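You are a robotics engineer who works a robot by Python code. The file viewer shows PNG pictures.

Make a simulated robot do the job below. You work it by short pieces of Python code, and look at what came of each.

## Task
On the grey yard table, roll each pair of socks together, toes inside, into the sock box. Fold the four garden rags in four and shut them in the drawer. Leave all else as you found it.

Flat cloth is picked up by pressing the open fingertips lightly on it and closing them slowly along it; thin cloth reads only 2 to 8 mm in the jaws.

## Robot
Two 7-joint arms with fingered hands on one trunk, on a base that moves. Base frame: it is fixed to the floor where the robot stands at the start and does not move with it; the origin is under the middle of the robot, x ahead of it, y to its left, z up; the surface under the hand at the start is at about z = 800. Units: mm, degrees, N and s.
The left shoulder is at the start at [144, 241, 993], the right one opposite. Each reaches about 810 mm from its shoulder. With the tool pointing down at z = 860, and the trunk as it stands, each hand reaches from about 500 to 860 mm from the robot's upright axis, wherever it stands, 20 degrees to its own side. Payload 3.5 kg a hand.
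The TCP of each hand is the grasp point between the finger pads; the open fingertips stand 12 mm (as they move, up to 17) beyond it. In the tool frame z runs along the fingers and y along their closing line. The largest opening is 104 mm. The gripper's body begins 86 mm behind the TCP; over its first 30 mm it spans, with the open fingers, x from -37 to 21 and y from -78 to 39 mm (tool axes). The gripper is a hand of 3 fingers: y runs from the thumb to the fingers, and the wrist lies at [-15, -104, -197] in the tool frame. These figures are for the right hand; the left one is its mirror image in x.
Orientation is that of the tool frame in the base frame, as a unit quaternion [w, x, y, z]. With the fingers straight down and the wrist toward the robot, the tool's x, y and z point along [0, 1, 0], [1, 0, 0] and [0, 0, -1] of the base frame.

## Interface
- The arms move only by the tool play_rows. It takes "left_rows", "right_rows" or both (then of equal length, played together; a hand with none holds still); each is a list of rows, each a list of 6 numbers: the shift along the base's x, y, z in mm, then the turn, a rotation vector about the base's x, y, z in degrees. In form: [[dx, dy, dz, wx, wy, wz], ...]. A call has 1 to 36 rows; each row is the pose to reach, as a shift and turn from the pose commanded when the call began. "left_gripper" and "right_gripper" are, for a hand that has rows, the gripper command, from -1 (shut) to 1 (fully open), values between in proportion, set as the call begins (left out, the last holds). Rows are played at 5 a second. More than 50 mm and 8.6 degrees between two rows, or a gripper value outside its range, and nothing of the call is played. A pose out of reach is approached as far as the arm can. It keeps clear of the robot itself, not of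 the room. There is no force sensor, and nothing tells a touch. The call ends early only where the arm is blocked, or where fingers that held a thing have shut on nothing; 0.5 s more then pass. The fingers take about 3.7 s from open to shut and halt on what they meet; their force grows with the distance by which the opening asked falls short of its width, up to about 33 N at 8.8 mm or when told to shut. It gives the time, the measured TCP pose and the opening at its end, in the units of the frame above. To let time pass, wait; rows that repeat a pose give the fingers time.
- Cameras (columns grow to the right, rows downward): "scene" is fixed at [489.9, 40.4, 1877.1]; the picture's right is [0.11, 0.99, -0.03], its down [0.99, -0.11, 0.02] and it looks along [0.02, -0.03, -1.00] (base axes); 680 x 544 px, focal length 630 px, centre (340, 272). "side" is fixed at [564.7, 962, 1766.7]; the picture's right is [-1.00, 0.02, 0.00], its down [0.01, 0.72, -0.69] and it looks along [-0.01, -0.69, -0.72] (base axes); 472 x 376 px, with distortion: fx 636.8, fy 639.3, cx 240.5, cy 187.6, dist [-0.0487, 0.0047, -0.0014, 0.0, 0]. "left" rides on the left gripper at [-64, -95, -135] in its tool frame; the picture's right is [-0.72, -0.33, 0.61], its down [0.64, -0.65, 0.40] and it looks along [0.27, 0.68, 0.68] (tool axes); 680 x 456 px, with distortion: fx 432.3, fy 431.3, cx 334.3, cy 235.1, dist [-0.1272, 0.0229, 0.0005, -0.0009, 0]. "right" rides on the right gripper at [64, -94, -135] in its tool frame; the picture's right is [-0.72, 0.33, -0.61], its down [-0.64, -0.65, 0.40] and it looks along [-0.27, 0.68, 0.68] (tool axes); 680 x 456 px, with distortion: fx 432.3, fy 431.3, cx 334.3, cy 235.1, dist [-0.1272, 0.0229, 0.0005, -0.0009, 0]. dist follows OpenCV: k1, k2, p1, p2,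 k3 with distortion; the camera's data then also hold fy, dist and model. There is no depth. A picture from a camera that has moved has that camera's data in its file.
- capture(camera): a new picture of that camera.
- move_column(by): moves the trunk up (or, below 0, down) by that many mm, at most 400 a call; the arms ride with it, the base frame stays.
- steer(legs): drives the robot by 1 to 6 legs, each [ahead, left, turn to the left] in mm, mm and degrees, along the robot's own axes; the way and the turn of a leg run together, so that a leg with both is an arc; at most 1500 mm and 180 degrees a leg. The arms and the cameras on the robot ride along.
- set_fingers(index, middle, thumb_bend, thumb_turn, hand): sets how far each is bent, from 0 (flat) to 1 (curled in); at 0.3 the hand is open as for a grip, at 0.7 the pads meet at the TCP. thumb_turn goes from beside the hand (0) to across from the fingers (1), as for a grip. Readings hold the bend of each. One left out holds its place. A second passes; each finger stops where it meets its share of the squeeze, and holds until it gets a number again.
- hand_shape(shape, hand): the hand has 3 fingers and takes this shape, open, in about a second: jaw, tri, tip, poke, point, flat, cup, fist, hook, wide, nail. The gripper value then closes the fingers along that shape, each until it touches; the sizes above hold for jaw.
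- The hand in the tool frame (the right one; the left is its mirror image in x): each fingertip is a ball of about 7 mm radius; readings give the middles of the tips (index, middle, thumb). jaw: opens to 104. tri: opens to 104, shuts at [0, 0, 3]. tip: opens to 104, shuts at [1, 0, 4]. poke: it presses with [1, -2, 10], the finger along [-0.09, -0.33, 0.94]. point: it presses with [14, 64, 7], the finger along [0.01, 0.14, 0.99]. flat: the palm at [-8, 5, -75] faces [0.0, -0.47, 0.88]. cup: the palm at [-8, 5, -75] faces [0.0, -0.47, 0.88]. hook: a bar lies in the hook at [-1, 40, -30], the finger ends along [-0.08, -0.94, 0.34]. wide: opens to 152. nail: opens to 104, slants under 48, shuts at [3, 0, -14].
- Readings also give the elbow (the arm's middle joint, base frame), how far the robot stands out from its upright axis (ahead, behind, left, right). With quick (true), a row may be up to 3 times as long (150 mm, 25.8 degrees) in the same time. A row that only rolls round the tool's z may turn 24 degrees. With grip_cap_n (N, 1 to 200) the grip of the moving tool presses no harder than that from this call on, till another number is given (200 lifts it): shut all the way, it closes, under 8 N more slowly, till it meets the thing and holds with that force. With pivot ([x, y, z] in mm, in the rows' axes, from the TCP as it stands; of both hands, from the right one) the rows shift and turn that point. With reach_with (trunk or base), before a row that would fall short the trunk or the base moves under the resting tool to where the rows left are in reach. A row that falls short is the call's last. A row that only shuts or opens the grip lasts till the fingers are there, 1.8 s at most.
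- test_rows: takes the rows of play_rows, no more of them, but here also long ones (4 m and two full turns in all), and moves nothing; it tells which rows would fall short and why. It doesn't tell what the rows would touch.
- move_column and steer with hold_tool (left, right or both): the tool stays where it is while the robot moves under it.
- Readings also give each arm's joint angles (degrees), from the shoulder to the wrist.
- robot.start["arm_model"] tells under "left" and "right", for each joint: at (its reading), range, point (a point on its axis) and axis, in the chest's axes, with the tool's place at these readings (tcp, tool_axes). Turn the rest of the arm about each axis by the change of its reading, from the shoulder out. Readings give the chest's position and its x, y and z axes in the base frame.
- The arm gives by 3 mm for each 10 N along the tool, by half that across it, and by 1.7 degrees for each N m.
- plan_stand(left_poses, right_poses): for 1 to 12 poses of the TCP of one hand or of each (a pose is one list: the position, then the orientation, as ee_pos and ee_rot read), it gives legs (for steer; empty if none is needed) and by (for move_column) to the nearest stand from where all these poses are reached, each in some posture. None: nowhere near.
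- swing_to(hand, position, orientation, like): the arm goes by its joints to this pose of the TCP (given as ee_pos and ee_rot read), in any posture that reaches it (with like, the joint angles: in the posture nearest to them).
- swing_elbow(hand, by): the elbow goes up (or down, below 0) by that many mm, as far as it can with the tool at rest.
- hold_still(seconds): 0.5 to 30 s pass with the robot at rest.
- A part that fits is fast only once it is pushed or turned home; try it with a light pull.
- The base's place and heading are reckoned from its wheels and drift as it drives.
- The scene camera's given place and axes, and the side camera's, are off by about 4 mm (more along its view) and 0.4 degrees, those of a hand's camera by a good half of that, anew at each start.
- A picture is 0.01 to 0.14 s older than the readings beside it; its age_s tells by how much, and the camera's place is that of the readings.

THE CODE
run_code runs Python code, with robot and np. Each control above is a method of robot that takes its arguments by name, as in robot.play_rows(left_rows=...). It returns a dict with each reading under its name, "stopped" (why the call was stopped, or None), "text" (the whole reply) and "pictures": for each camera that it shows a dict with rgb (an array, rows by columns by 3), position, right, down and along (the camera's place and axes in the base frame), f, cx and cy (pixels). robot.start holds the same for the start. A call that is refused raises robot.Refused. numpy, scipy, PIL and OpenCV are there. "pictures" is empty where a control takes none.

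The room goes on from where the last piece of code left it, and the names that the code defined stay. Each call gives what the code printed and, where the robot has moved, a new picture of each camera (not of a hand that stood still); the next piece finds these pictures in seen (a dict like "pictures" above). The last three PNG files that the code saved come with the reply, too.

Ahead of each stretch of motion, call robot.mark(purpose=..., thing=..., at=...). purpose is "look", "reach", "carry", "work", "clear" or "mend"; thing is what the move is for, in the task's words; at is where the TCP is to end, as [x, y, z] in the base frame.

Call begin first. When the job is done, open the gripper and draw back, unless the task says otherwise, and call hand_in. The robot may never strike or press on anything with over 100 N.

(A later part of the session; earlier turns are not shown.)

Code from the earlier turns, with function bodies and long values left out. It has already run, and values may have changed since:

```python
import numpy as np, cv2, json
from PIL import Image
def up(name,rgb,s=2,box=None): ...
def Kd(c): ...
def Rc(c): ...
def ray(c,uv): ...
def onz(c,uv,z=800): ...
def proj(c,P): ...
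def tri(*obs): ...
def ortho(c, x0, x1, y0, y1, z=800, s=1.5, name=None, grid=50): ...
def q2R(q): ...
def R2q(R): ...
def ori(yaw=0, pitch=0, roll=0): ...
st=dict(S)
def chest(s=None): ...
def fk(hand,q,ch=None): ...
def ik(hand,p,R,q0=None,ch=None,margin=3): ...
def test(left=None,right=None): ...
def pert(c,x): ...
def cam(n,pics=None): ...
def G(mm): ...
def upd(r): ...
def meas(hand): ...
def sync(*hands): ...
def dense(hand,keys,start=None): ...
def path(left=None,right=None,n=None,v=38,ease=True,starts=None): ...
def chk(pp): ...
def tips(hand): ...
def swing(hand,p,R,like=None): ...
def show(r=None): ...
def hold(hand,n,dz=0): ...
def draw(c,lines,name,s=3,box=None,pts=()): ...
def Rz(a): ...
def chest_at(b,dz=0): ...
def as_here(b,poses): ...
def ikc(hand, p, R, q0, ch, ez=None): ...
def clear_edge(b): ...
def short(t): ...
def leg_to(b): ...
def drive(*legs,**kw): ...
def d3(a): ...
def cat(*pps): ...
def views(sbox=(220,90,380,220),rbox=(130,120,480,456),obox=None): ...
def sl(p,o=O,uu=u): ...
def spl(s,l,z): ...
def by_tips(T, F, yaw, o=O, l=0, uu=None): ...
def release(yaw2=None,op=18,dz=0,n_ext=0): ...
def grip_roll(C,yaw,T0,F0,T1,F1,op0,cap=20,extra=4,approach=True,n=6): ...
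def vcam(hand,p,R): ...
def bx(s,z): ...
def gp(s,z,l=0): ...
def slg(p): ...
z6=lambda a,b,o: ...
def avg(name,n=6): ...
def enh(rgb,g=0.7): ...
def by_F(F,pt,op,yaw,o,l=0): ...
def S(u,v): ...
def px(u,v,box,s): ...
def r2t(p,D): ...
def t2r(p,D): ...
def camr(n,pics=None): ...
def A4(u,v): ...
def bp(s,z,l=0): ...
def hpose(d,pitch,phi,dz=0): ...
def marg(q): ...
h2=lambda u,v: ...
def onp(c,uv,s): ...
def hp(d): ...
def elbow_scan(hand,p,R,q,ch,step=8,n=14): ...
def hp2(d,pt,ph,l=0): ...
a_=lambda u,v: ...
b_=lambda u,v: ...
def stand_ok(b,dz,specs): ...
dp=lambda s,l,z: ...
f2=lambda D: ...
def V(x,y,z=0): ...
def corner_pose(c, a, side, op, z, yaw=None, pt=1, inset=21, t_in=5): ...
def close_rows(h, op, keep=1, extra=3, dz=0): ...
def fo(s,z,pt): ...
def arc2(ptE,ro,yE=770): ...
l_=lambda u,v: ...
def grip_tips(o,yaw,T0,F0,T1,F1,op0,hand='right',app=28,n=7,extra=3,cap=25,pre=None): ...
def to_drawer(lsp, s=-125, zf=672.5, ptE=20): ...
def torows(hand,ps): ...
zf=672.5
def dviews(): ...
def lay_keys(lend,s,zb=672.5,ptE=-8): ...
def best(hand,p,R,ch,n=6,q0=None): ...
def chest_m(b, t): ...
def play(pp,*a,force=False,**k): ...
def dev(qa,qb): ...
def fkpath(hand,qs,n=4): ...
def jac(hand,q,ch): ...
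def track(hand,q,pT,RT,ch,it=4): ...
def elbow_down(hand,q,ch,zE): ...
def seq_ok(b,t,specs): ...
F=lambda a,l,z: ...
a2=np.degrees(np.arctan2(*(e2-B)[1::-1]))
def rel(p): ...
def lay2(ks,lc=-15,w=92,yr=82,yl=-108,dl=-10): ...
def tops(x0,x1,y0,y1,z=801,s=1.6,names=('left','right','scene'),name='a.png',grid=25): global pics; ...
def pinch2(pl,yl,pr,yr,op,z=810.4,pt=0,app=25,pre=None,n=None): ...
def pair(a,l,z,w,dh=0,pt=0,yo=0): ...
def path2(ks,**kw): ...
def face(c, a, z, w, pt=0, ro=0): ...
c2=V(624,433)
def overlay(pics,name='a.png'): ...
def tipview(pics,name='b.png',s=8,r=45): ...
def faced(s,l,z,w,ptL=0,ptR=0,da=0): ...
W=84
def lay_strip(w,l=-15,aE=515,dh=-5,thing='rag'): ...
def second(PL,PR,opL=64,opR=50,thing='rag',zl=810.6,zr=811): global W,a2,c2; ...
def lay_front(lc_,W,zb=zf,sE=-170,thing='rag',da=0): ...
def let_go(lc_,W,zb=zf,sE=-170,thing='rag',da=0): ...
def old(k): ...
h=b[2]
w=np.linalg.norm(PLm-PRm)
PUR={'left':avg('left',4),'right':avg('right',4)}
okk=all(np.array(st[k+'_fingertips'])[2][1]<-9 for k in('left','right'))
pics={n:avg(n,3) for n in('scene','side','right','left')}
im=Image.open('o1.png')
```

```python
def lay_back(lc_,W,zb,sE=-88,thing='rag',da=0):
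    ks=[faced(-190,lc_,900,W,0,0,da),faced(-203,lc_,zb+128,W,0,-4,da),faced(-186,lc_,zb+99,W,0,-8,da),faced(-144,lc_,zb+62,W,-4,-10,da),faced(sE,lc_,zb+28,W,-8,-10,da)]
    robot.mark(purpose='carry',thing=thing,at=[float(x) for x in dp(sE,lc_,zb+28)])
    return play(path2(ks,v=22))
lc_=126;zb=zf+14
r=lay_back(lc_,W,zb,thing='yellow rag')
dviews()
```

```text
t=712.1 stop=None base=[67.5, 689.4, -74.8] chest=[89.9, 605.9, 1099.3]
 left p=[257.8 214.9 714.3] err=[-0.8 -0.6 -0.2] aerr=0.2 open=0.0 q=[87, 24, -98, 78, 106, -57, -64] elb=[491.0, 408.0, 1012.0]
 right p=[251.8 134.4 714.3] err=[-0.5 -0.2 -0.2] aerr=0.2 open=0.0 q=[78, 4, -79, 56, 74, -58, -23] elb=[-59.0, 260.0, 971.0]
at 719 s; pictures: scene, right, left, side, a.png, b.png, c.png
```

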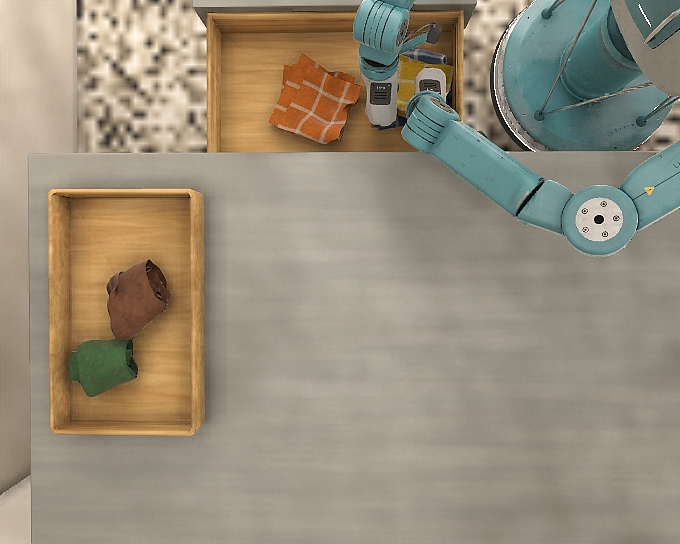

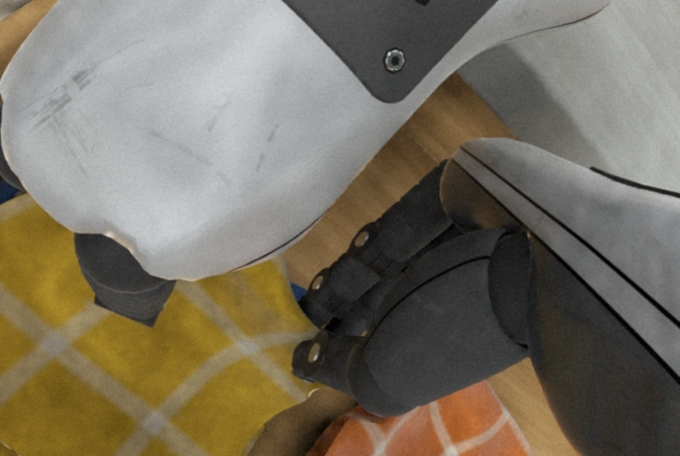

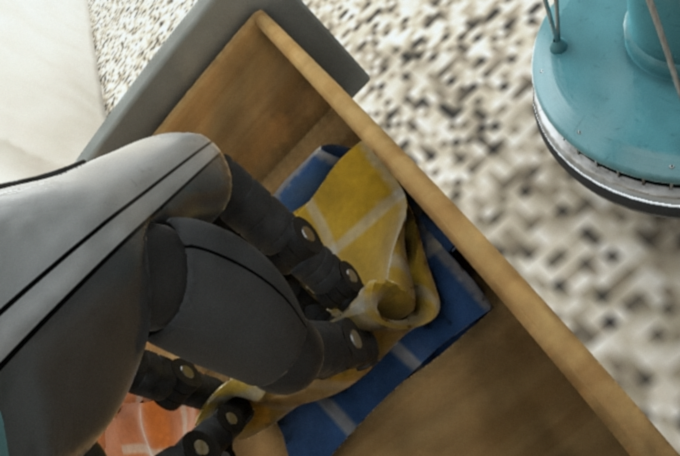

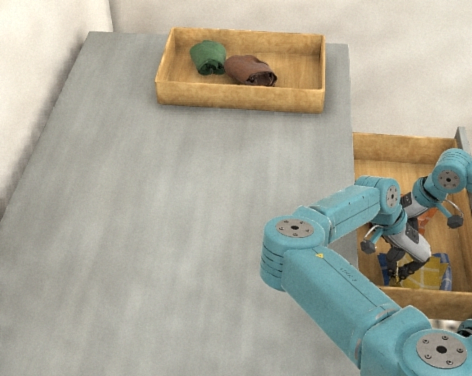

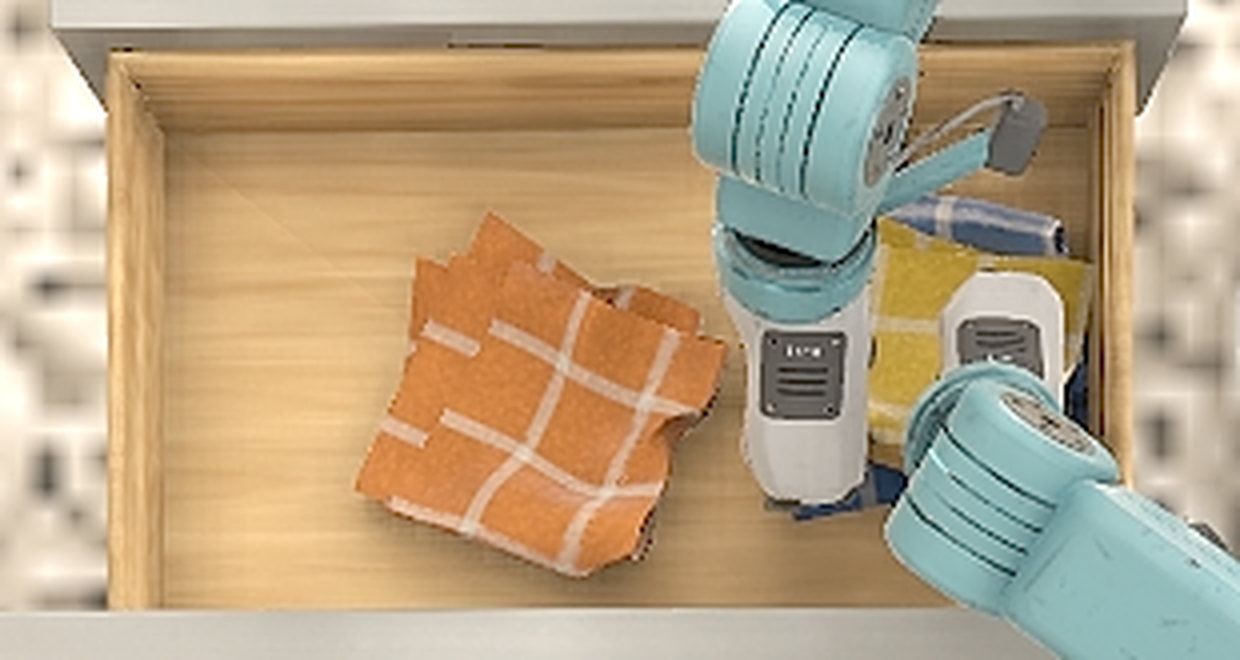

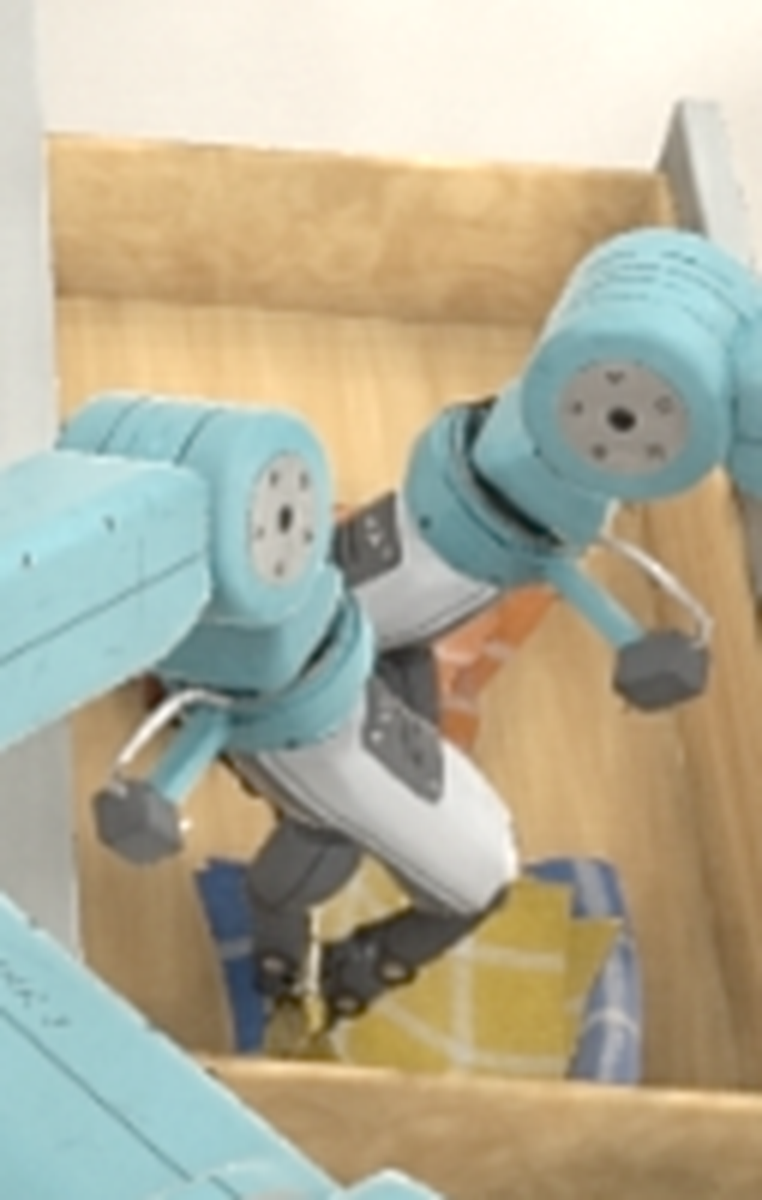

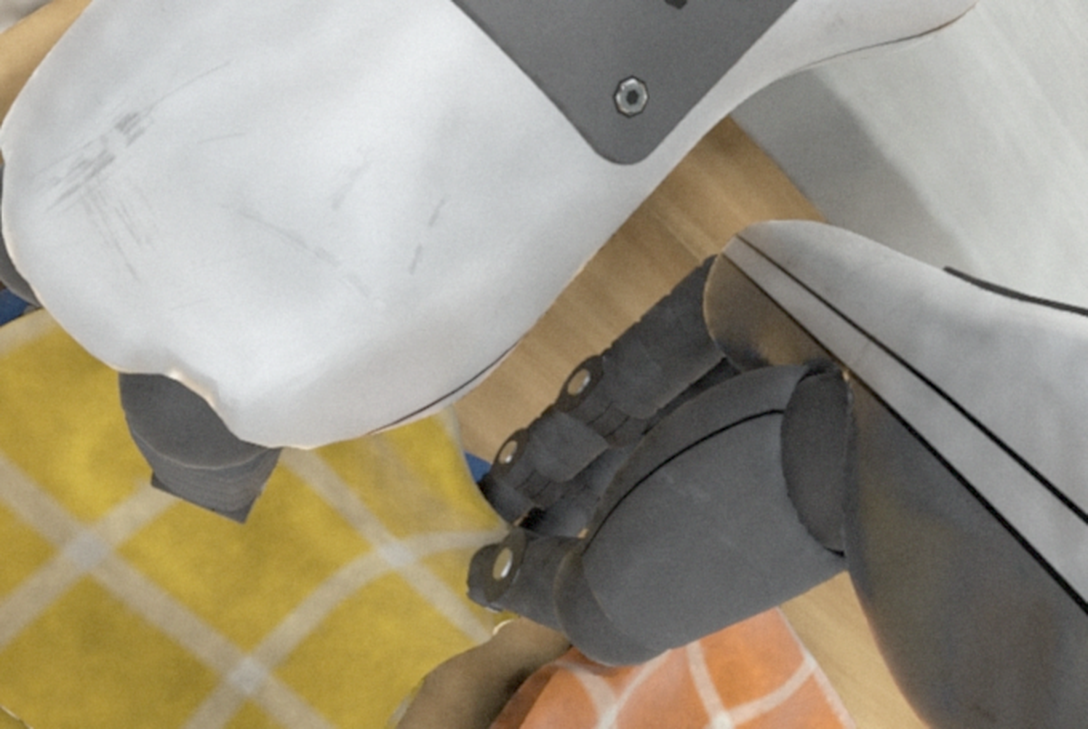

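```python
def let_go_back(lc_,W,zb,sE=-88,thing='rag',da=0):
    k0=[faced(sE+a,lc_,zb+z,W,-9,-10,da) for a,z in((1,28),(2,28),(3,28),(4,30),(4,36))]
    p1={'left':[k[0] for k in k0],'right':[k[1] for k in k0]}
    k1=faced(sE-4,lc_-3,795,W+4,-6,-6,da)
    bb=st['robot x, y, heading'];G_=lambda a,l,z:V(bb[0],bb[1],z)+d3(bb[2])*a+d3(bb[2]+90)*l
    p2=path(left=[k1[0],(G_(530,165,935),ori(bb[2]-45,0))],right=[k1[1],(G_(545,-140,935),ori(bb[2]+45,0))],starts={'left':k0[-1][0],'right':k0[-1][1]})
    robot.mark(purpose='clear',thing=thing,at=[float(x) for x in G_(535,10,935)])
    return play(cat(p1,p2),lg=26,rg=26)
r=let_go_back(lc_,W,zb,thing='yellow rag')
dviews();up('d.png',enh(avg('left',2)['rgb']),1.6)
```

```text
t=724.3 stop=None base=[67.5, 689.4, -74.8] chest=[89.8, 606.3, 1100.4]
 left p=[365.2 221.3 935.3] err=[-0.5  0.1  0.3] aerr=0.1 open=26.3 q=[116, 56, -98, 115, 87, -53, 17] elb=[601.0, 526.0, 1134.0]
 right p=[ 74.9 126.3 934.8] err=[-0.4 -0.5 -0.2] aerr=0.1 open=26.9 q=[89, 47, -65, 110, 76, -72, 16] elb=[-274.0, 259.0, 1052.0]
at 724 s; pictures: scene, right, left, side, b.png, c.png, d.png
```

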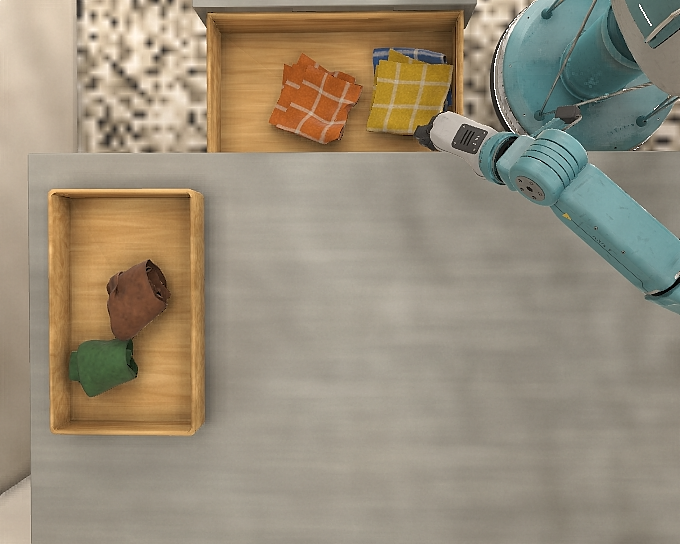

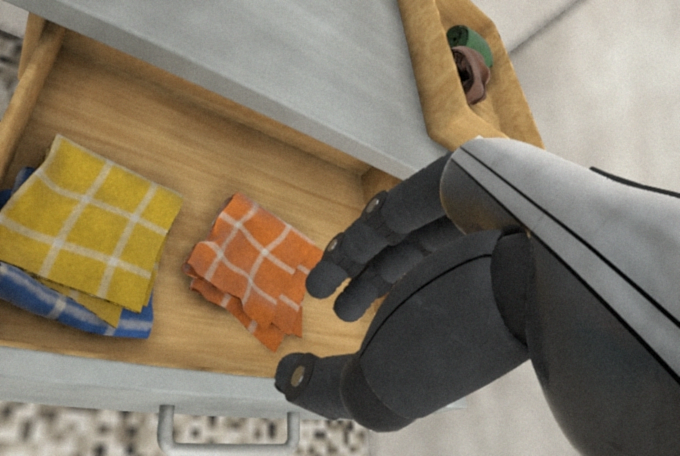

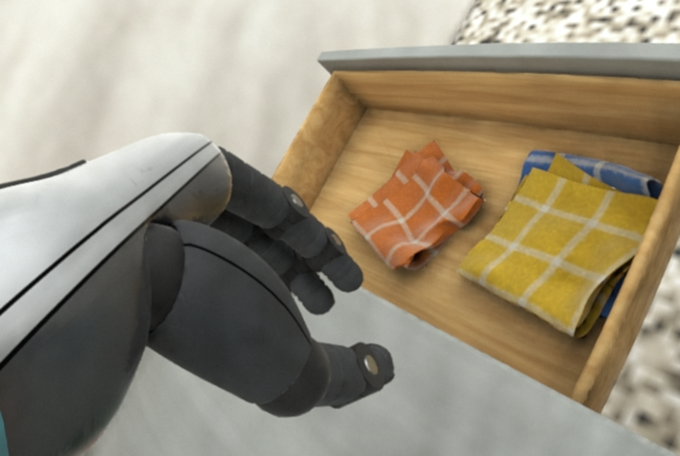

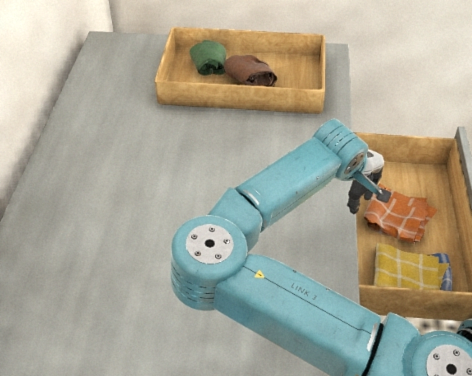

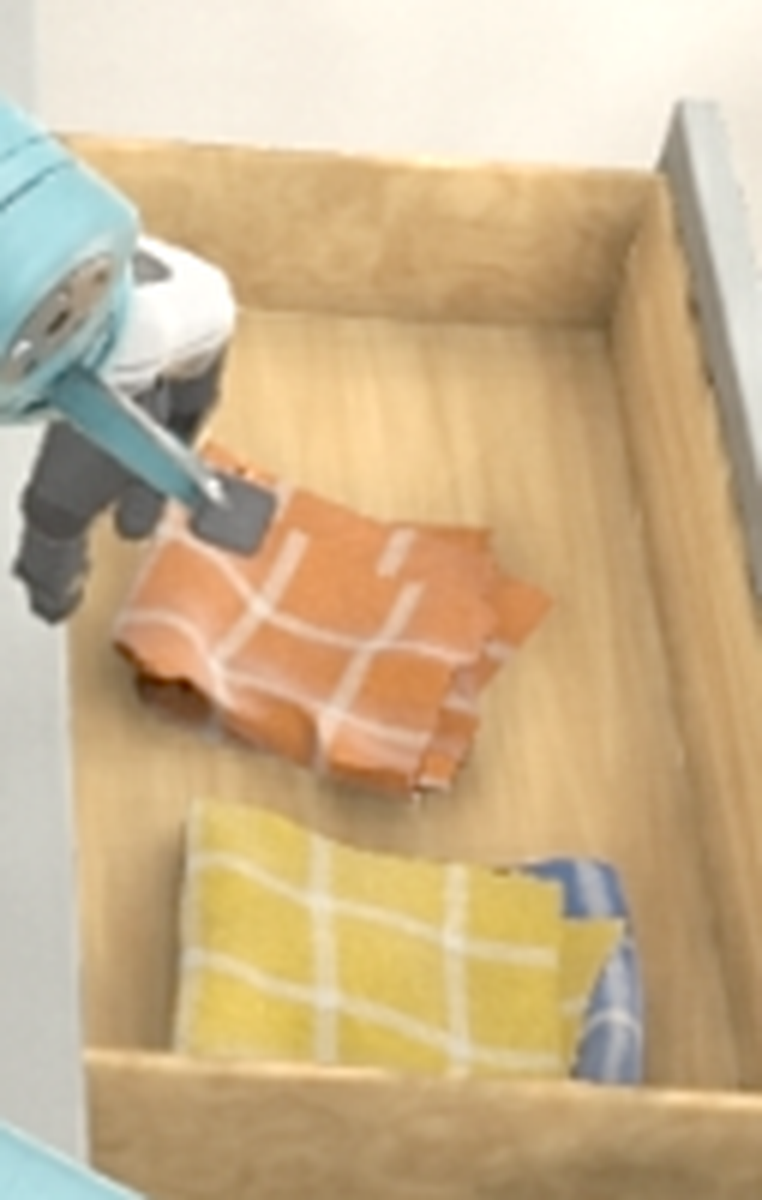

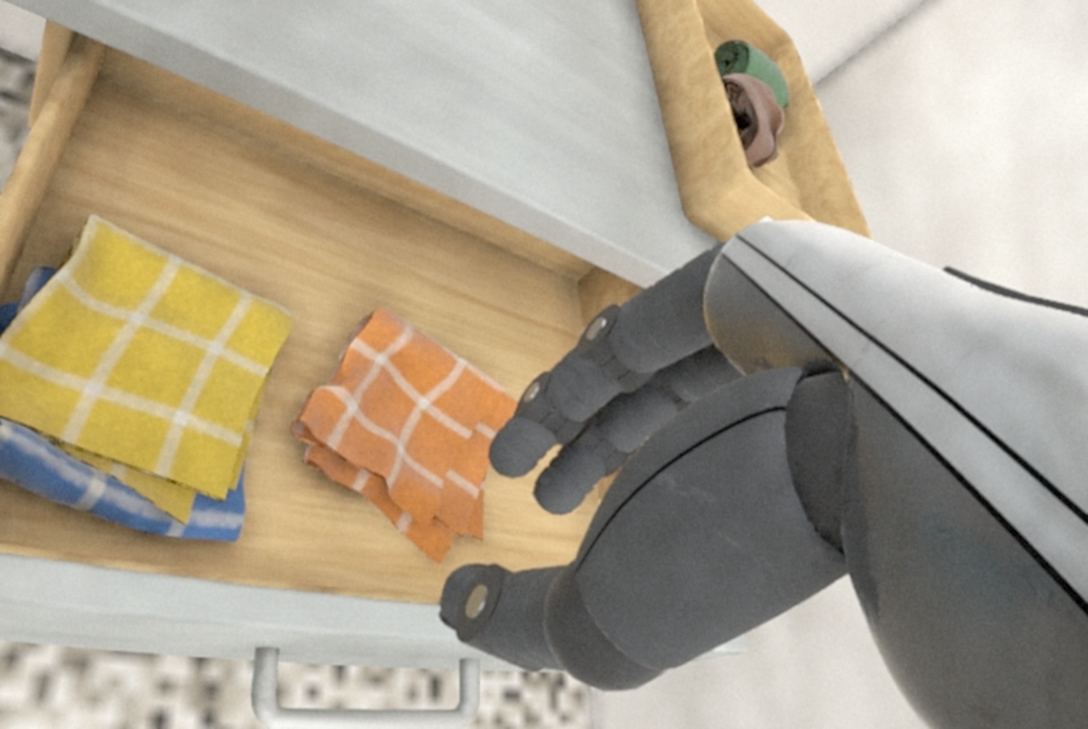

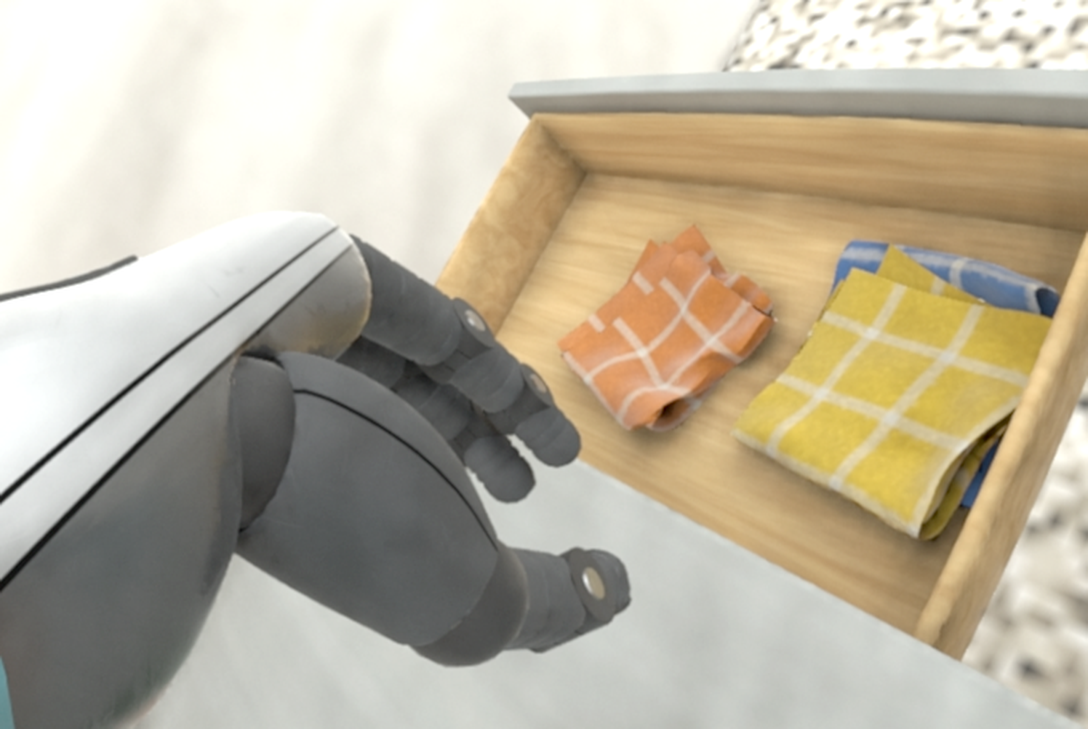

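```python
up('a.png',enh(PUR['right']['rgb']),5,(50,60,320,280));up('b.png',enh(PUR['left']['rgb']),5,(400,10,640,260))
Image.fromarray(np.hstack([ortho(PUR[n],760,1020,830,1170,z=820,s=2.6,grid=25) for n in('left','right')])).save('c.png')
```

```text
at 724 s; pictures: a.png, b.png, c.png
```

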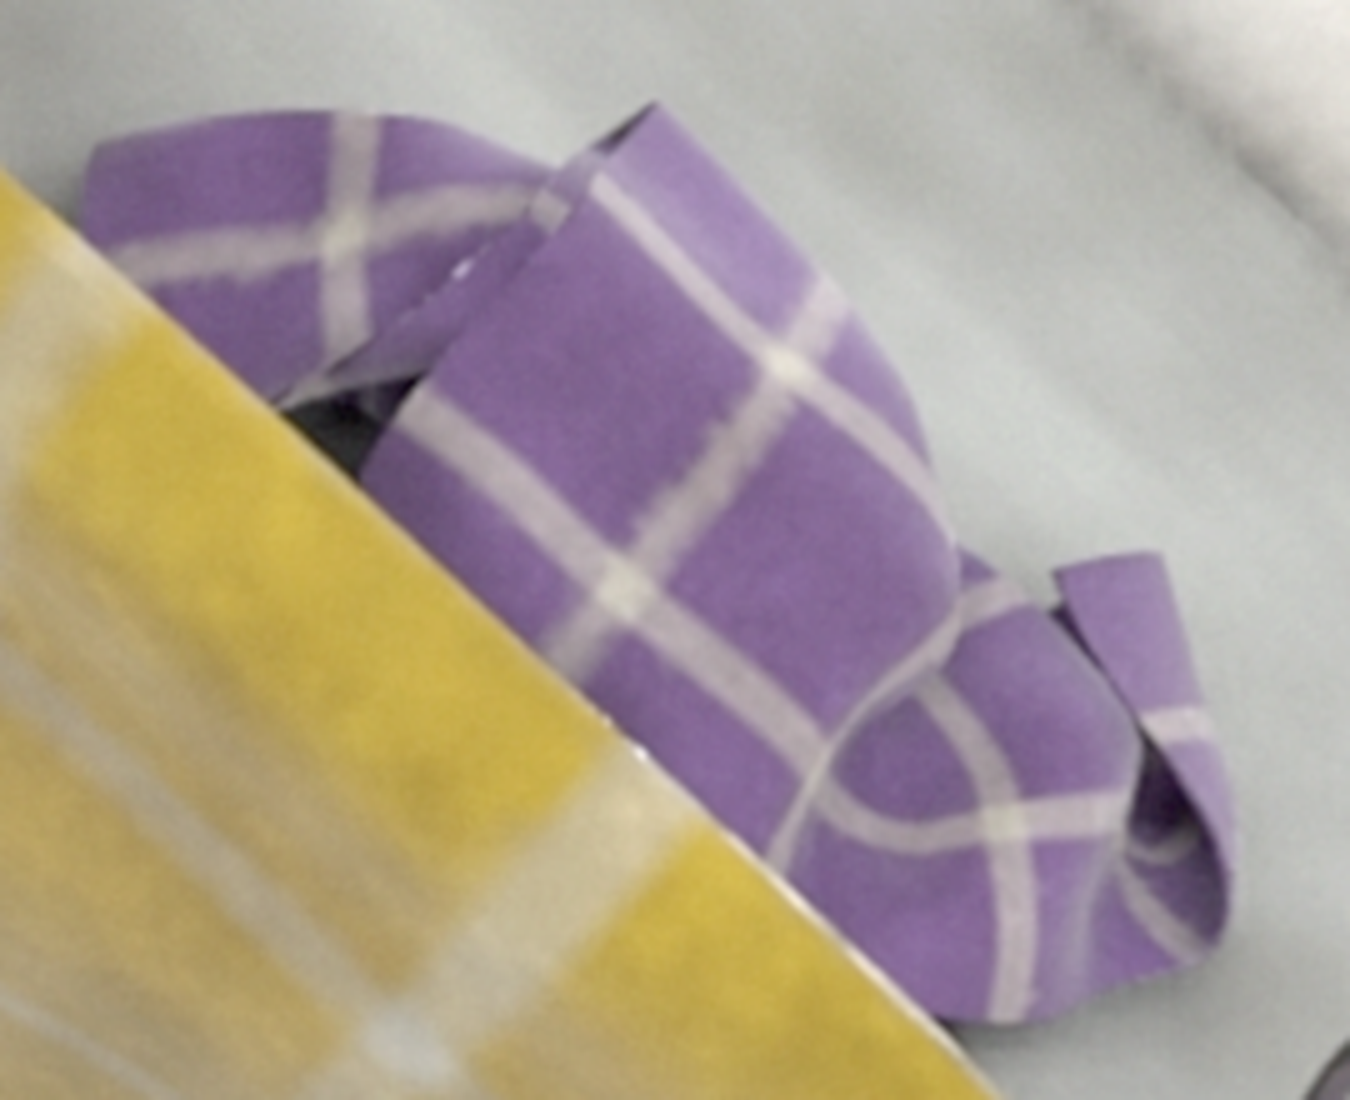

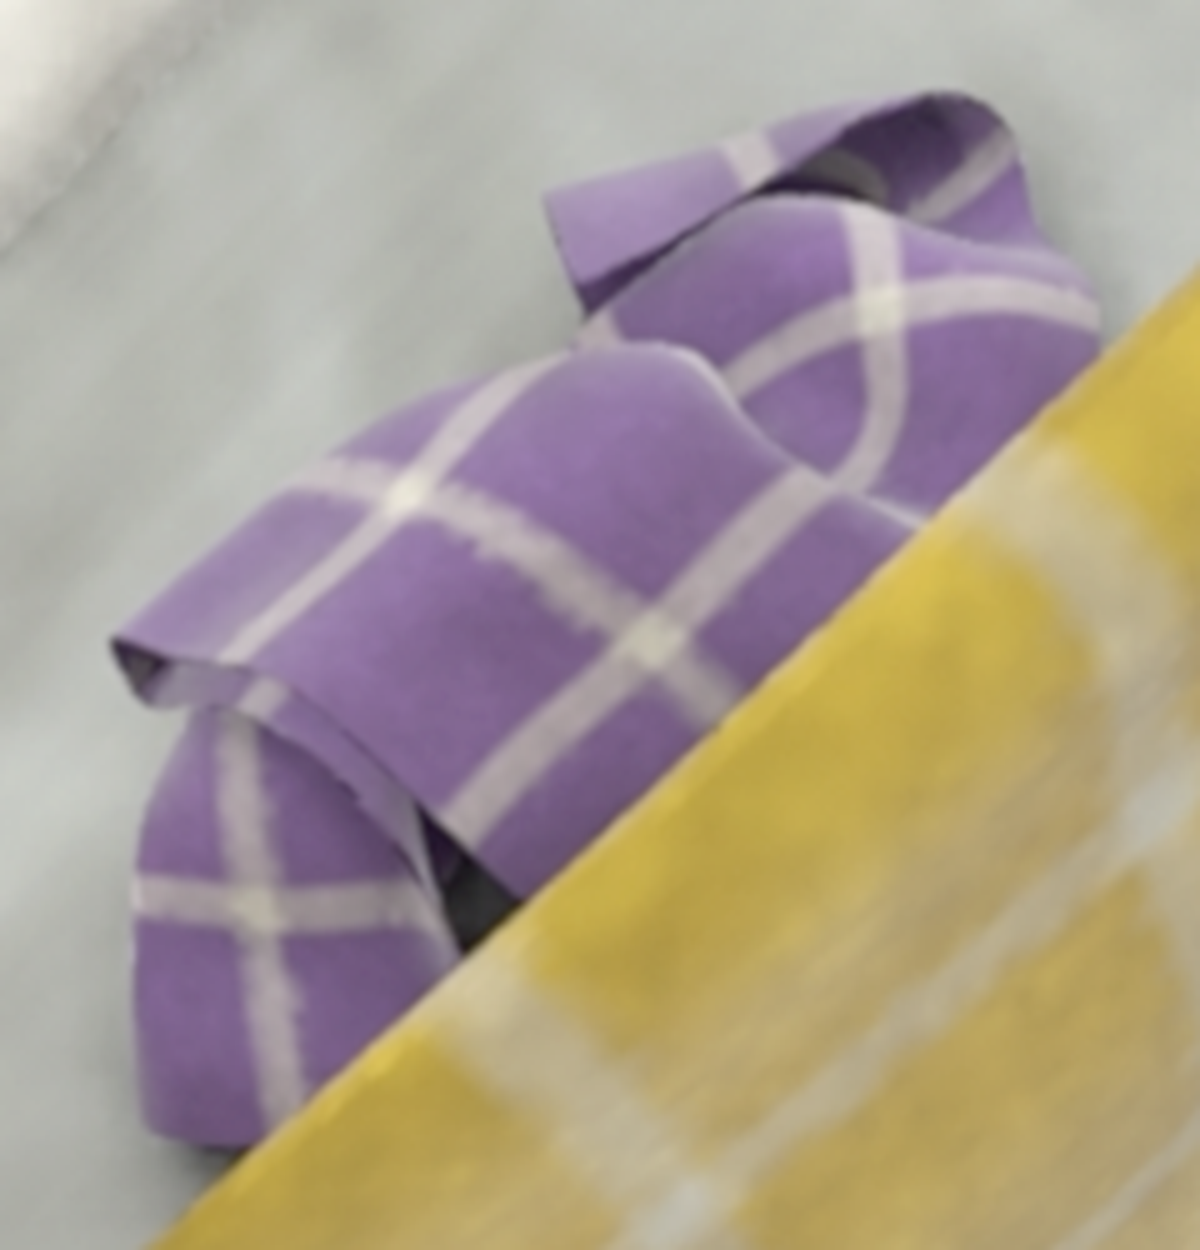

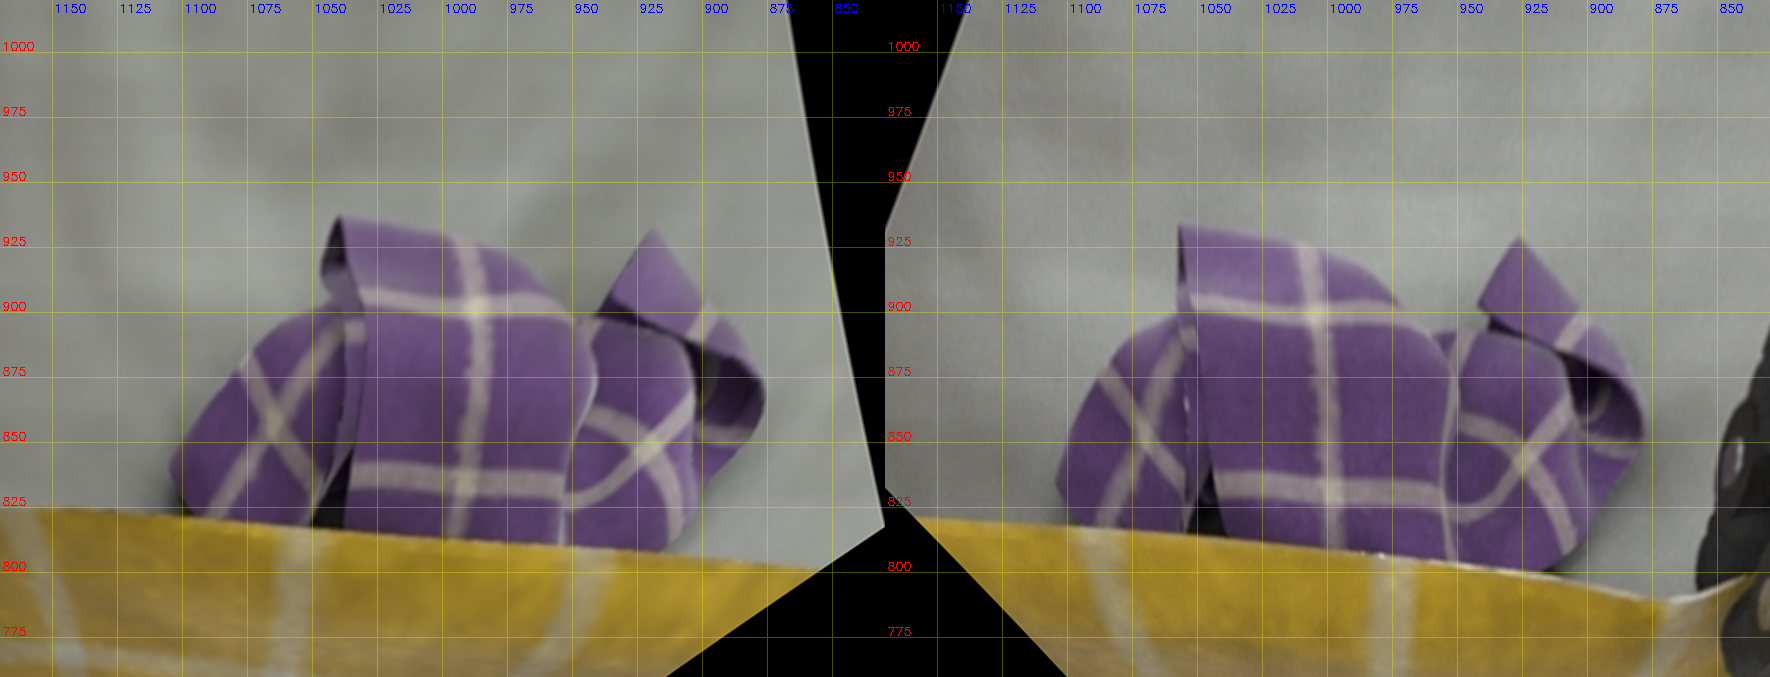

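```python
robot.mark(purpose='reach',thing='purple rag',at=[800.,990.,940.])
r=drive(leg_to((112,990,-4)))
b=st['robot x, y, heading'];h=b[2]
r=play(path(left=[(V(800,1135,935),ori(-35,-5))],right=[(V(830,835,935),ori(30,-5))]))
tops(740,1020,820,1180,grid=25,s=2.4,z=820,names=('left','right'));up('b.png',enh(pics['right']['rgb']),1.8);up('c.png',enh(pics['left']['rgb']),1.8)
```

```text
t=727.9 stop=None base=[113.6, 990.1, -5.6] chest=[197.3, 981.0, 1100.4]
 left p=[ 654.8 1103.9  935.1] err=[0. 0. 0.] aerr=0.0 open=26.3 q=[116, 56, -98, 114, 87, -53, 17] elb=[452.0, 1432.0, 1134.0]
 right p=[641.3 799.9 934.9] err=[0. 0. 0.] aerr=0.0 open=26.9 q=[89, 46, -65, 110, 76, -72, 16] elb=[396.0, 519.0, 1052.0]
t=730.8 stop=None base=[113.5, 990.4, -5.6] chest=[196.5, 981.4, 1101.7]
 left p=[ 800.2 1134.4  935.6] err=[ 0.2 -0.6  0.6] aerr=0.2 open=26.3 q=[112, 38, -97, 73, 94, -59, 6] elb=[507.0, 1355.0, 1134.0]
 right p=[830.  834.8 935.2] err=[ 0.  -0.2  0.2] aerr=0.2 open=26.6 q=[101, 5, -66, 34, 74, -69, -10] elb=[494.0, 709.0, 1098.0]
at 731 s; pictures: scene, right, left, side, a.png, b.png, c.png
```

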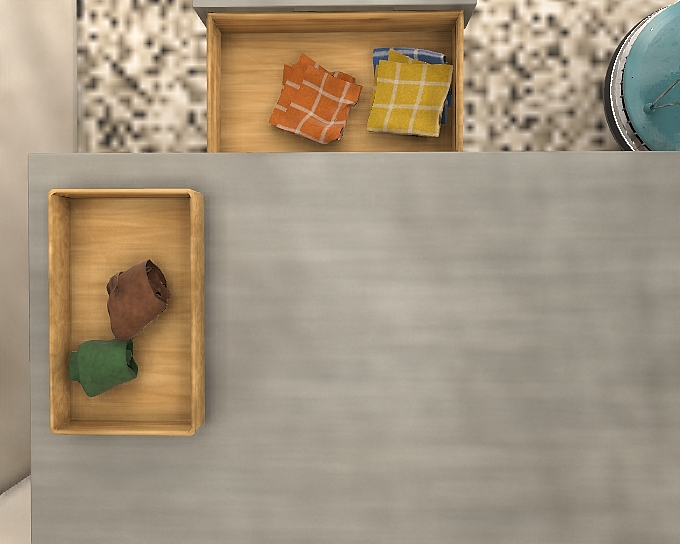

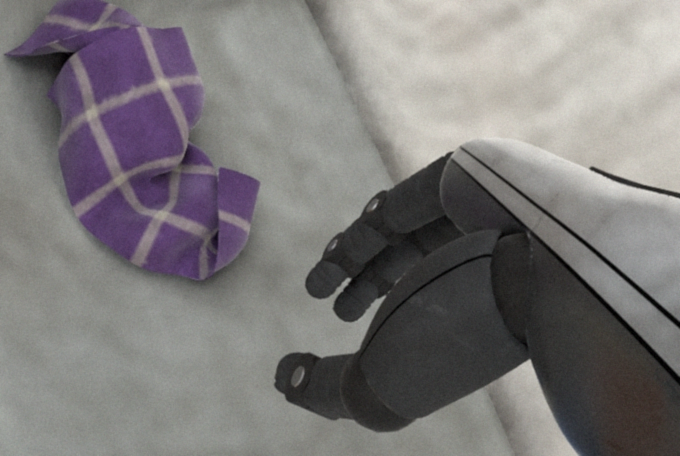

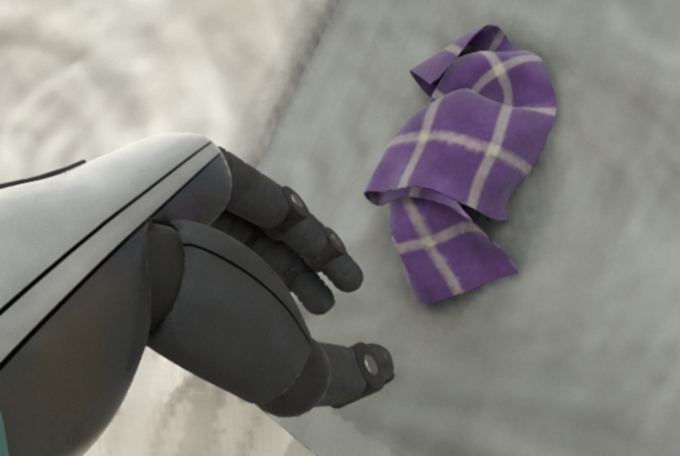

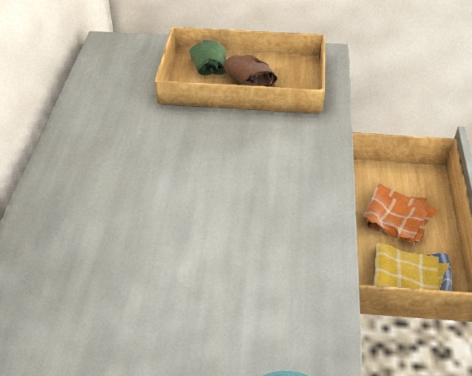

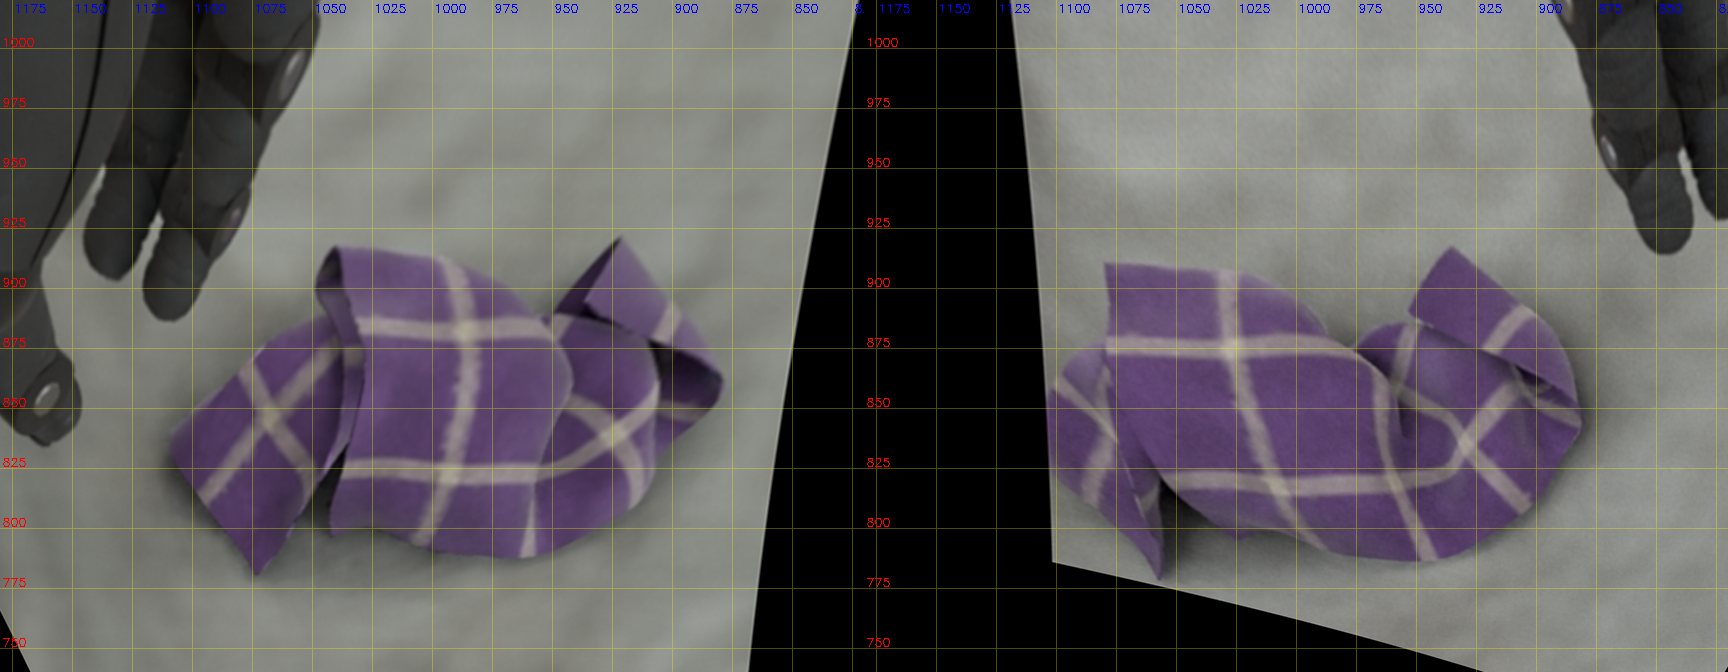

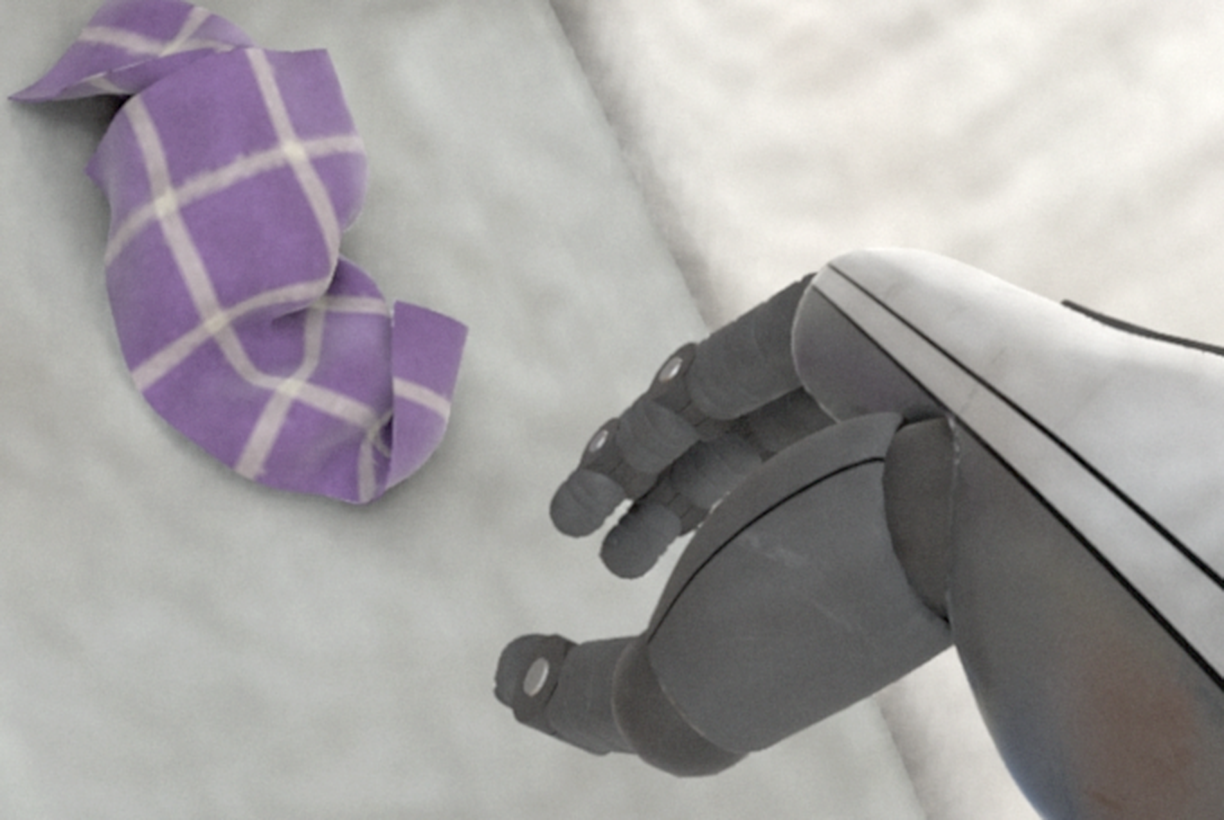

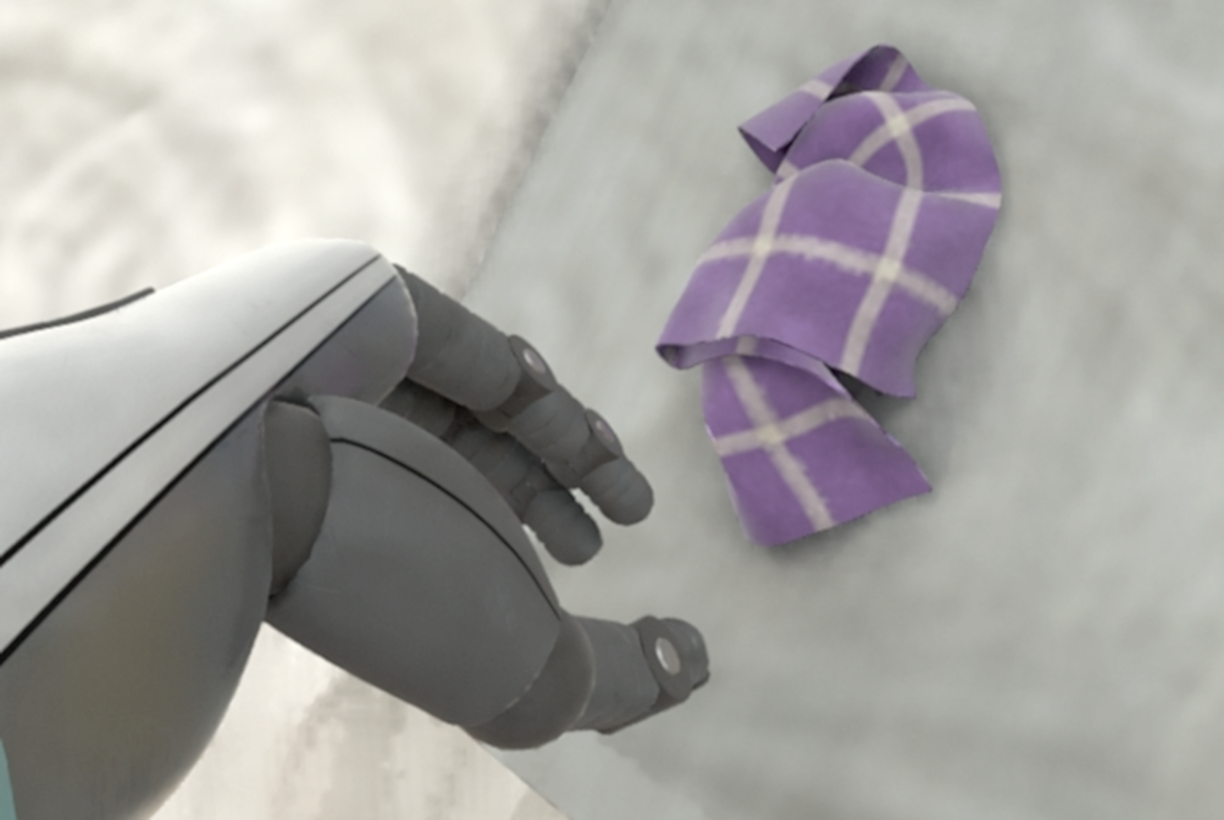

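```python
lc,rc=pics['left'],pics['right']
for nm,a,c in(('P2',(432,84),(220,168)),('fold',(410,71),(259,182)),('P2 stripe',(459,55),(219,212)),('P2 stripe fold',(448,47),(249,227)),('P1',(508,220),(48,96)),('P3',(517,271),(5,54)),('s1',(528,170),(60,142)),('s2',(555,112),(76,213)),('s3',(540,58),(138,262)),('s4',(501,32),(203,278)),('x1',(493,150),(91,113)),('x2',(424,135),(163,83)),('left s',(472,205),(75,55))):
    print(nm,tri((lc,a),(rc,c)))
up('a.png',enh(lc['rgb']),5,(350,10,580,320));up('b.png',enh(rc['rgb']),4.4,(0,0,280,300))
```

```text
P2 (array([882. , 947.2, 833.5]), [0.4, 0.4])
fold (array([909.6, 931.8, 831. ]), [0.9, 0.9])
P2 stripe (array([869.3, 918. , 830.6]), [0.7, 0.7])
P2 stripe fold (array([888.3, 903.2, 824.5]), [0.5, 0.5])
P1 (array([ 801.8, 1036. ,  802.6]), [1.4, 1.4])
P3 (array([ 783.8, 1069.4,  805.7]), [1.7, 1.7])
s1 (array([798.2, 998.8, 805.6]), [1.4, 1.4])
s2 (array([792.7, 950.1, 803.3]), [1.4, 1.4])
s3 (array([813.8, 907. , 809.6]), [0.5, 0.5])
s4 (array([849. , 882.8, 813.7]), [1.8, 1.8])
x1 (array([ 814.2, 1000.4,  833.2]), [1.5, 1.5])
x2 (array([ 856.5, 1004.1,  853.8]), [0.9, 0.9])
left s (array([ 815.5, 1041.7,  836. ]), [0.4, 0.4])
at 731 s; pictures: a.png, b.png
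```

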